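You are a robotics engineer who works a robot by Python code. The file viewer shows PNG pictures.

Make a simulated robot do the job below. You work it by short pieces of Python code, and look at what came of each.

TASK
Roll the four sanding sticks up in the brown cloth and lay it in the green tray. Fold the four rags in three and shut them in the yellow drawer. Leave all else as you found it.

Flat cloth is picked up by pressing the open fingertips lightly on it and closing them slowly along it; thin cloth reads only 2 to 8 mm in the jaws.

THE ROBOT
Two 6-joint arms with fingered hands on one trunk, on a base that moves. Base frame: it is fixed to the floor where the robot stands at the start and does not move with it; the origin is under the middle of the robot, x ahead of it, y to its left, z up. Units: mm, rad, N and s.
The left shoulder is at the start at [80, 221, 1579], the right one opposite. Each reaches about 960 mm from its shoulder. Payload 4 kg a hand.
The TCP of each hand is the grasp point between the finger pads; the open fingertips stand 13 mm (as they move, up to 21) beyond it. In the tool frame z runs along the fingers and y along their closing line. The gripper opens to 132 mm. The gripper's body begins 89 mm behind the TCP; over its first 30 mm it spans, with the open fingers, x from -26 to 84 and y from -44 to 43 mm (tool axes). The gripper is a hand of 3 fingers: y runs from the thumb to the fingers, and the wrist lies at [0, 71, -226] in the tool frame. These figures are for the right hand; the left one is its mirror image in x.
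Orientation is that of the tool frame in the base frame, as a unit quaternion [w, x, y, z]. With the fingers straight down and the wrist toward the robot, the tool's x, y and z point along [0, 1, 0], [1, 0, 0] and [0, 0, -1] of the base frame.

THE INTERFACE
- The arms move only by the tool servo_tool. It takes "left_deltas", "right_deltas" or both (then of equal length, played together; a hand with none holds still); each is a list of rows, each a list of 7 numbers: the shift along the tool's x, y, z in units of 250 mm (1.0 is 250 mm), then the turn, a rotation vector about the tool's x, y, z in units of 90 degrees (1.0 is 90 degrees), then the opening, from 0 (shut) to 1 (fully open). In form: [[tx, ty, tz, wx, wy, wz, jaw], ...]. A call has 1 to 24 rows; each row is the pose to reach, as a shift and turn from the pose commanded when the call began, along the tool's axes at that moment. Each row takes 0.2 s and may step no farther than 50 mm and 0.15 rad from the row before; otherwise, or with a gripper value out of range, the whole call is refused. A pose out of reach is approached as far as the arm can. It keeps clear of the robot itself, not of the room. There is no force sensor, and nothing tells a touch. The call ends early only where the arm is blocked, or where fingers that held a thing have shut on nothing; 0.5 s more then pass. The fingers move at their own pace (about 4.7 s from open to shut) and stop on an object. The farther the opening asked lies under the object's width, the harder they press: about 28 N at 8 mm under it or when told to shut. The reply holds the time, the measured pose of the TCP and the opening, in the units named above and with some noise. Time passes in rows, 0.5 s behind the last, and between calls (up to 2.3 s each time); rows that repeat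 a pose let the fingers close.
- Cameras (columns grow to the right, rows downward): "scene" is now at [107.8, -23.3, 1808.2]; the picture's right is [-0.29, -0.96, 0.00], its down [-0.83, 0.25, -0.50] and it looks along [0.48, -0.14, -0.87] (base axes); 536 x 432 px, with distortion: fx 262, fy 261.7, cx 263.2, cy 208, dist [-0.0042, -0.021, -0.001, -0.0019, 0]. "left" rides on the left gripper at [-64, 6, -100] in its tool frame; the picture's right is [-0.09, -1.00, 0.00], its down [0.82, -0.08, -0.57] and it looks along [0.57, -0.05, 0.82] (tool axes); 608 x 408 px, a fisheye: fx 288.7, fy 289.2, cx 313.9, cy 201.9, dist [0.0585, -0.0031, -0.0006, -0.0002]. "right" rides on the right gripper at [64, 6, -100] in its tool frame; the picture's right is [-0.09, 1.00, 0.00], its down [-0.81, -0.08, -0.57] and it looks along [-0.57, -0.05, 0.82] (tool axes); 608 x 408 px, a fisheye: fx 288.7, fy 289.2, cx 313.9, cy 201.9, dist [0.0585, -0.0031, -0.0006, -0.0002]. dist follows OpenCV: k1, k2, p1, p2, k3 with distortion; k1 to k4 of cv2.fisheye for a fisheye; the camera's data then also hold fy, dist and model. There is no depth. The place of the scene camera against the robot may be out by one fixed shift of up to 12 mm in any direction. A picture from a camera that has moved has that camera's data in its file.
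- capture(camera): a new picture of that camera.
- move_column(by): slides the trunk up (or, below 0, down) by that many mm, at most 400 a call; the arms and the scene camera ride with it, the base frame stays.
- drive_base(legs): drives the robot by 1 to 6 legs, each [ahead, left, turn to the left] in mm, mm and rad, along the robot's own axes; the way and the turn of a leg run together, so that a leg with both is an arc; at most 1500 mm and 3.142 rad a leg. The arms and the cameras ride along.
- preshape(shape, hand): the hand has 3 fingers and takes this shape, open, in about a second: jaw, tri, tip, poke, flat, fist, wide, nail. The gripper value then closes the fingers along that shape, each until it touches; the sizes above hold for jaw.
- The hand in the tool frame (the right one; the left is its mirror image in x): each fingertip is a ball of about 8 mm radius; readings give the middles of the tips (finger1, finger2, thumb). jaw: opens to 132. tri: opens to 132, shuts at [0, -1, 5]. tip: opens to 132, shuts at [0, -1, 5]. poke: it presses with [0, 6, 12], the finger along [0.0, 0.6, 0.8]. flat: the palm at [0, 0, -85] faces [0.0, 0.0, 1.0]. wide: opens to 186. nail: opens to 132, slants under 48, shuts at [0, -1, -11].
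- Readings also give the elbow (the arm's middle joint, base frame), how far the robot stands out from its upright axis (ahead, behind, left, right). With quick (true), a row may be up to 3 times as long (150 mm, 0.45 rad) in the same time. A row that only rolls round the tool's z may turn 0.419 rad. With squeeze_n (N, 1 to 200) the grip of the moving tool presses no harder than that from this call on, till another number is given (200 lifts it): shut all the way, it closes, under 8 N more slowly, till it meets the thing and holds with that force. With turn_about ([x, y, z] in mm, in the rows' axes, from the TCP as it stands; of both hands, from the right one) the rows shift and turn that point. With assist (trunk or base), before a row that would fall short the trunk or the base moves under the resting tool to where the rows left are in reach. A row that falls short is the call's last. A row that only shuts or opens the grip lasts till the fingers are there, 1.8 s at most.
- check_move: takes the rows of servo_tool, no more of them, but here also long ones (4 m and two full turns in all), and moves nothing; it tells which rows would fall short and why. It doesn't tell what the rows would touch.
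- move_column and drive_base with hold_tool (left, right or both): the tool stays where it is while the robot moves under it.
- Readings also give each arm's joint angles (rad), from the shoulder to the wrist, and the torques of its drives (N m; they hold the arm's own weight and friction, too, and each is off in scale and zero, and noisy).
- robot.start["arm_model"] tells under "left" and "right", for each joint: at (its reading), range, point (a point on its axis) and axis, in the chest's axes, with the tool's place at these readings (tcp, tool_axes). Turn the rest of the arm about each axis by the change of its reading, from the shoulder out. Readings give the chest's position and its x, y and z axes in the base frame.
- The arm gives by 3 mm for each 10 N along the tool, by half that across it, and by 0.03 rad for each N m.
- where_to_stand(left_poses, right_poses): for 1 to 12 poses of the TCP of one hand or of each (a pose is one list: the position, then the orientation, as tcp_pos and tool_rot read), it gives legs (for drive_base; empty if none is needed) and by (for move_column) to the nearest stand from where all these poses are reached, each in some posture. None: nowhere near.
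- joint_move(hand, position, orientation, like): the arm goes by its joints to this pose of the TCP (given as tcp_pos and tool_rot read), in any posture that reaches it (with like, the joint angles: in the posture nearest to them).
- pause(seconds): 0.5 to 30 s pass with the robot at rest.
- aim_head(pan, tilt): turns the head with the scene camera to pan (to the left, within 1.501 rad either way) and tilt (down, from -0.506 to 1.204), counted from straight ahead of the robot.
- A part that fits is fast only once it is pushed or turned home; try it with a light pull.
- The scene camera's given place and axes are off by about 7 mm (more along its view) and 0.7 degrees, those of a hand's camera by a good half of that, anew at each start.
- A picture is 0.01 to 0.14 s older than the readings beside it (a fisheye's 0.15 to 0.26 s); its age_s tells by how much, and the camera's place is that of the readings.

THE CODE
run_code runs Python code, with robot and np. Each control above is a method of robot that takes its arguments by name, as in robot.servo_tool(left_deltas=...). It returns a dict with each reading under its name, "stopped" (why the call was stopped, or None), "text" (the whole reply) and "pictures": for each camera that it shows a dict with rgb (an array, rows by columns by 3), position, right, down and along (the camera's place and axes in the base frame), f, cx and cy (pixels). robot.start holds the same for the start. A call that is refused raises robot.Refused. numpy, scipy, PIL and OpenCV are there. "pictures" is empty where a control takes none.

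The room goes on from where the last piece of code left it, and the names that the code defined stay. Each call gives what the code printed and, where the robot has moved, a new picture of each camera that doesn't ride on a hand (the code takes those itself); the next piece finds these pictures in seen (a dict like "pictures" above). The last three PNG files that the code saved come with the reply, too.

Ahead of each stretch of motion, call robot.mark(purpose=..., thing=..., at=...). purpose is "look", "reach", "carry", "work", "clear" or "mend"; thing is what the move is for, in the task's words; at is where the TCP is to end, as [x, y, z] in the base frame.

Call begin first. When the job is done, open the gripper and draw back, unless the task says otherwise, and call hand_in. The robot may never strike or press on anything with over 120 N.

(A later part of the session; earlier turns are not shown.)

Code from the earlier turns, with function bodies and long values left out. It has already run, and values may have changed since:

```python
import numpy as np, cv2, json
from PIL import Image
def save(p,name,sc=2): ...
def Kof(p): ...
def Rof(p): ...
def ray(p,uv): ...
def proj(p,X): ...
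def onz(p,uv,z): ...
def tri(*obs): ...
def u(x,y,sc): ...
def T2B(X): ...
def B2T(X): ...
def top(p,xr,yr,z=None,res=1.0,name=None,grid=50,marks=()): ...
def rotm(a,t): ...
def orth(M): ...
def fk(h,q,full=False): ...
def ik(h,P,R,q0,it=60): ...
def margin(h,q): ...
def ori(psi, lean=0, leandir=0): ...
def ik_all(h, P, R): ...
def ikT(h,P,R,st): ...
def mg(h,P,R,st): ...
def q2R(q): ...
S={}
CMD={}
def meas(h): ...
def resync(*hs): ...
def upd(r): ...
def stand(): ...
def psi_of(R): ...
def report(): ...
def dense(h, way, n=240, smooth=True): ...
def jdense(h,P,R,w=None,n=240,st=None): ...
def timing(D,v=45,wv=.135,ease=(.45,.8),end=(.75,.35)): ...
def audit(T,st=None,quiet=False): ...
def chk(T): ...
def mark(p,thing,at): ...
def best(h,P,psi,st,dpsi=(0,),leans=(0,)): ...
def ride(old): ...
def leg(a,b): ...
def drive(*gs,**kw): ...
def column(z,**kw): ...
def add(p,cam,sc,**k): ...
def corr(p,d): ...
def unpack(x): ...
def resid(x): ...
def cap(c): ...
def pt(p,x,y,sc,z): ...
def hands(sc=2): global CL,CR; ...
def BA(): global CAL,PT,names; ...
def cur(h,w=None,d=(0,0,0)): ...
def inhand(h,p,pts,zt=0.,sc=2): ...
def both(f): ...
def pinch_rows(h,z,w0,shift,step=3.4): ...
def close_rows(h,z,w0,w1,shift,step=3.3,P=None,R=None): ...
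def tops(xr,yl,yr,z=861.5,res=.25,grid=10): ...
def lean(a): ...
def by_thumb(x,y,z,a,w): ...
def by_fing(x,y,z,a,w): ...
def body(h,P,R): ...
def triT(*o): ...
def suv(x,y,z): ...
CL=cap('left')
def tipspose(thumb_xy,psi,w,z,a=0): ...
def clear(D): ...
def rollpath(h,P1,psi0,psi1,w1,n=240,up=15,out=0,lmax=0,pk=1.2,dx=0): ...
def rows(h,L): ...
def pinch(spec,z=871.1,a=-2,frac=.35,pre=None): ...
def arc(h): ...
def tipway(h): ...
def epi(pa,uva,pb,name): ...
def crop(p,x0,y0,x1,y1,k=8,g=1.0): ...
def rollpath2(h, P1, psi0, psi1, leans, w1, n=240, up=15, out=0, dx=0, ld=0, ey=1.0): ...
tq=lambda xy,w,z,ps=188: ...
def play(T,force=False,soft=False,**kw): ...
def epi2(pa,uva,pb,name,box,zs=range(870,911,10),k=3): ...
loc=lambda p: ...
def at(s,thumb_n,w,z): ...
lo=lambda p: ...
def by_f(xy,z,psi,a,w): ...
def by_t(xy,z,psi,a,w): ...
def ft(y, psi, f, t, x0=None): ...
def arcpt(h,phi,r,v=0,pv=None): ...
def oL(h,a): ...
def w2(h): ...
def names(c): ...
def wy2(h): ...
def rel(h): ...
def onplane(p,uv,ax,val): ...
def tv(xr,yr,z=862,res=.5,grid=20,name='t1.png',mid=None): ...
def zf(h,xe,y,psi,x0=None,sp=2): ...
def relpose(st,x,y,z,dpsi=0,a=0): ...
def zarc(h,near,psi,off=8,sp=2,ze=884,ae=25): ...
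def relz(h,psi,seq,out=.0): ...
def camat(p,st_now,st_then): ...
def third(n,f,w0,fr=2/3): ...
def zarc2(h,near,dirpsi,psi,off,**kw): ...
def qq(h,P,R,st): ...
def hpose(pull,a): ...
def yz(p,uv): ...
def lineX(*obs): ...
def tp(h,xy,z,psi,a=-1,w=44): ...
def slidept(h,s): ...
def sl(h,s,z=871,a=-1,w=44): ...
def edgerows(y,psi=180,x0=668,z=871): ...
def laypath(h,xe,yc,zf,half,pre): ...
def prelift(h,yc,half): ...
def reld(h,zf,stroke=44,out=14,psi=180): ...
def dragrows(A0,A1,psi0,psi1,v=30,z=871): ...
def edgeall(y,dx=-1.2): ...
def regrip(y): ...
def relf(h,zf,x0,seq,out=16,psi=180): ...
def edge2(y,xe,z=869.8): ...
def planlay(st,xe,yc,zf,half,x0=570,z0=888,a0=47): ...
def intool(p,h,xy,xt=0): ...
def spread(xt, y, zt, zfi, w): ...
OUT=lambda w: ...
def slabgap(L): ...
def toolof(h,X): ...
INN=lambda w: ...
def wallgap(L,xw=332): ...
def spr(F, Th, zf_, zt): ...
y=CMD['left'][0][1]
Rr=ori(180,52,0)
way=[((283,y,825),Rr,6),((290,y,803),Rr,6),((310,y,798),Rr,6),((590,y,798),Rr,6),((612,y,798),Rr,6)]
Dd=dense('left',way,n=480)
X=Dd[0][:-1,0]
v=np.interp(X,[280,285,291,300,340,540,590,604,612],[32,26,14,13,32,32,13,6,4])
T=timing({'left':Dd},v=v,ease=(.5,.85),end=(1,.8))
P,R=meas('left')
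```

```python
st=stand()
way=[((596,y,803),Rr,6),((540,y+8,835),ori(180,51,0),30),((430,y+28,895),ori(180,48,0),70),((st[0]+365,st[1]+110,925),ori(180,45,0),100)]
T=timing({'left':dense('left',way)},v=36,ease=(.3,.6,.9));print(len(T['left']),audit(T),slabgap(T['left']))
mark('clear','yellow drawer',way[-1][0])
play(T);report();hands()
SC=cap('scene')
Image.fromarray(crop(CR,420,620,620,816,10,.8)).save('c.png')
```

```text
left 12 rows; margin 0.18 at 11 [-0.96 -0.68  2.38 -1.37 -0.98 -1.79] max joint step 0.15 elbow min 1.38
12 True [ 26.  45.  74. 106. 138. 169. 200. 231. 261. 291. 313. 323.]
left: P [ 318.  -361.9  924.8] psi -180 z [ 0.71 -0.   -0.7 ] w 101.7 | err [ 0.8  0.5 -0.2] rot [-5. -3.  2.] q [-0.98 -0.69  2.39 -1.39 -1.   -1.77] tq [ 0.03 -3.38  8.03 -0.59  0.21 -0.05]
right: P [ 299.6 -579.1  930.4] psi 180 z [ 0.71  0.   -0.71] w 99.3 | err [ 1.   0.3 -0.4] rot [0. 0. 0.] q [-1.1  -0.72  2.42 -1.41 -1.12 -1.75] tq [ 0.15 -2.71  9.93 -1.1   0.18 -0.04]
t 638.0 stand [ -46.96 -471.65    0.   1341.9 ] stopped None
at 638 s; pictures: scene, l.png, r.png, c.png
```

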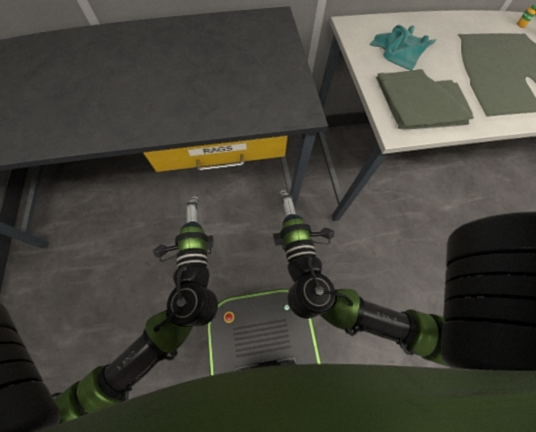

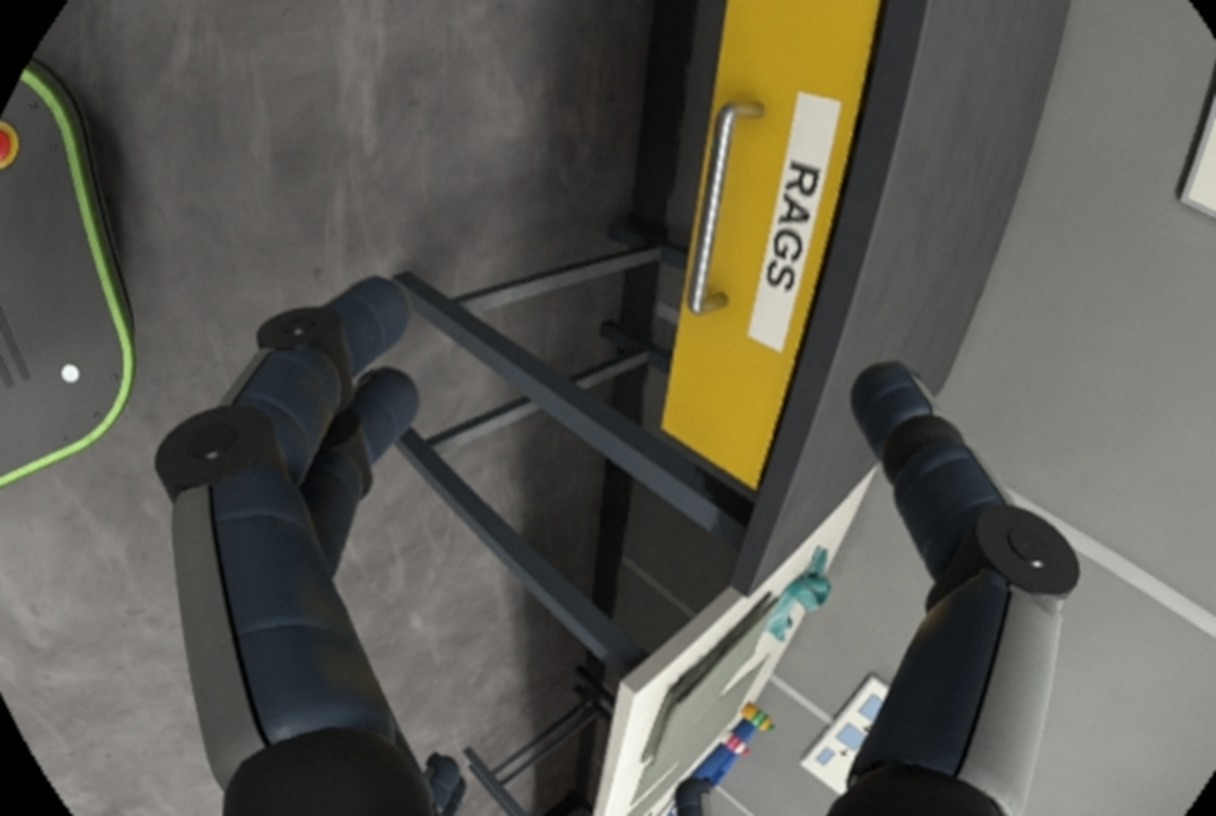

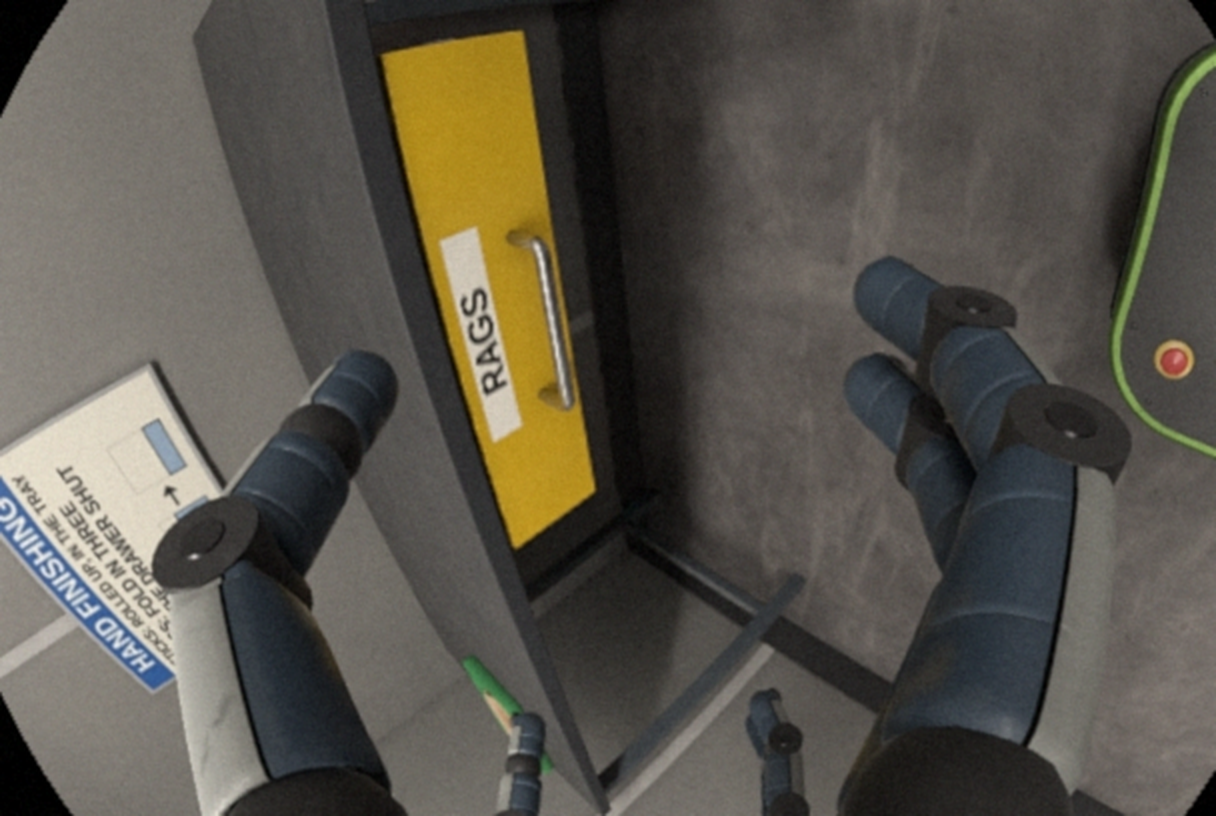

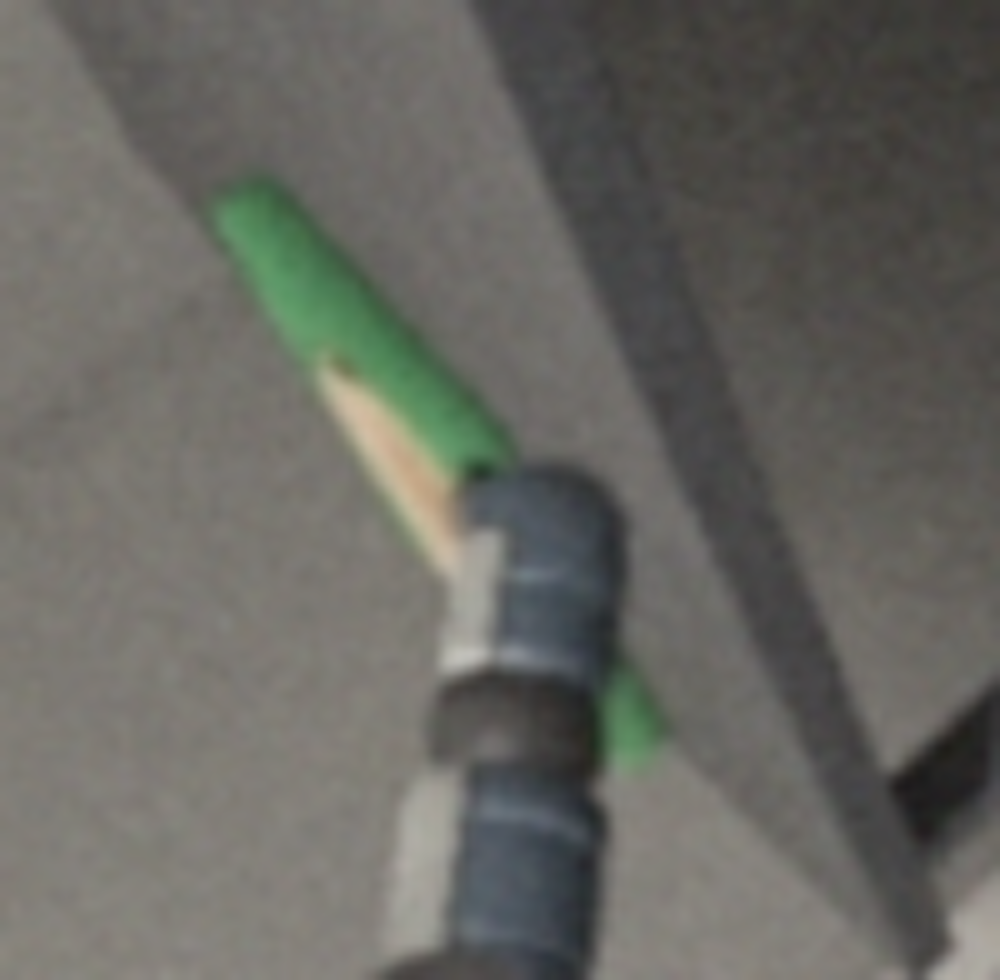

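```python
robot.mark(purpose='look',thing='roll in the green tray',at=[float(x) for x in S['left_tcp_pos']])
r=upd(robot.aim_head(pan=0.6,tilt=0.8))
SC=cap('scene');save(SC,'s.png',2)
im=SC['rgb'].astype(int);g=(im[...,1]-im[...,0]>45)&(im[...,1]-im[...,2]>25);g[280:]=0
ys,xs=np.nonzero(g);cx,cy=int(np.median(xs)),int(np.median(ys));print(cx,cy)
Image.fromarray(crop(SC,max(0,2*cx-150),max(0,2*cy-100),2*cx+150,2*cy+100,8)).save('c.png')
```

```text
189 135
at 640 s; pictures: scene, s.png, c.png
```

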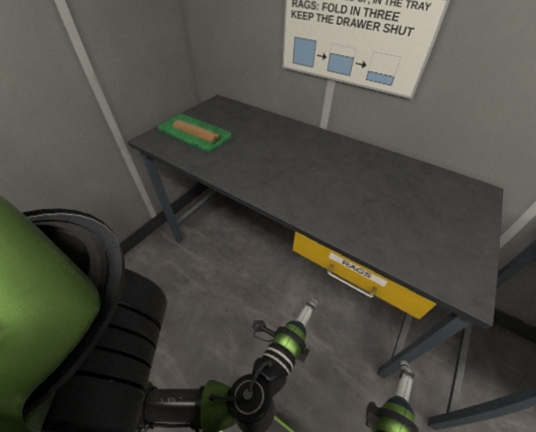

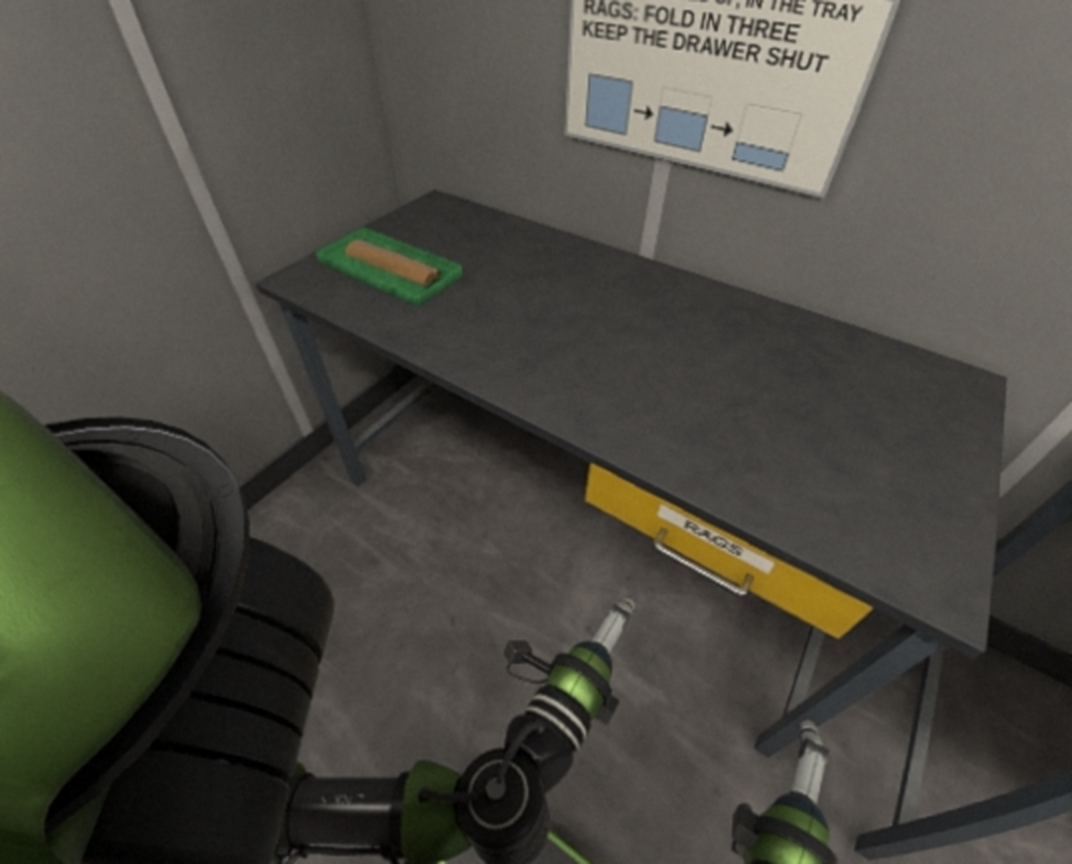

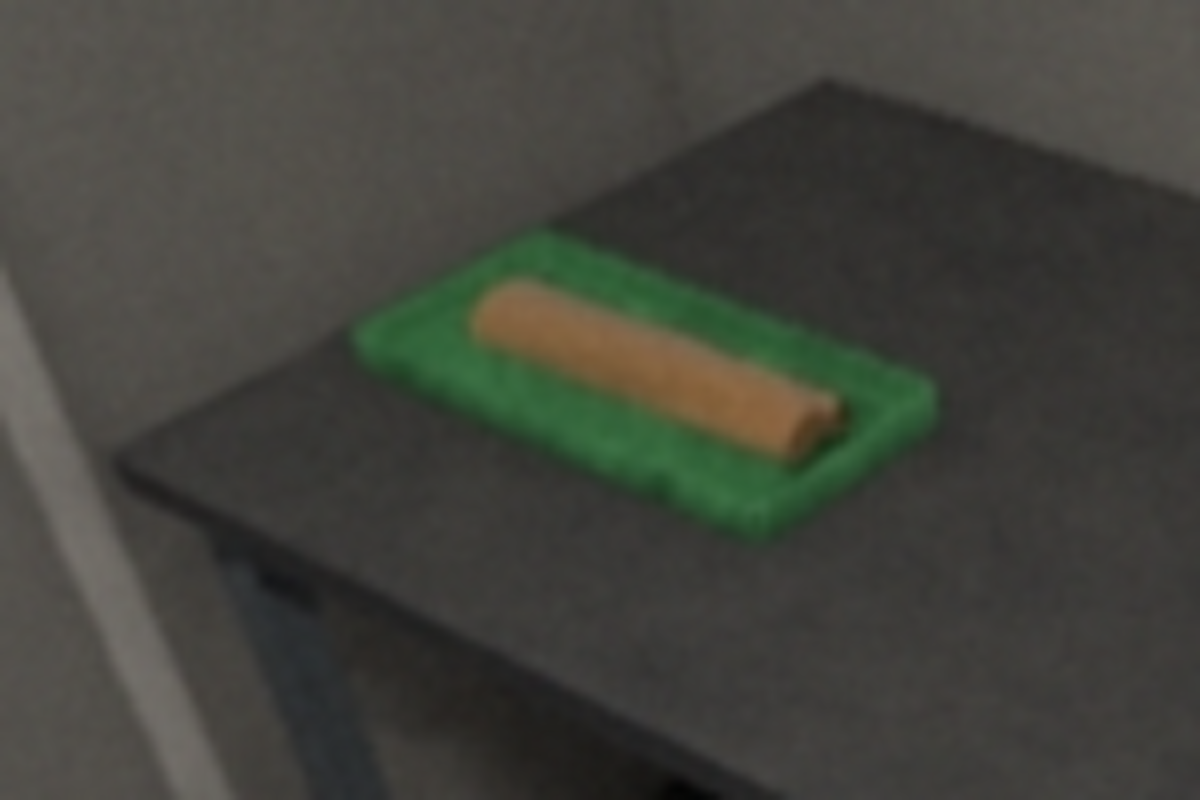

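Request:
hand_in()

```text
Handed in.
```

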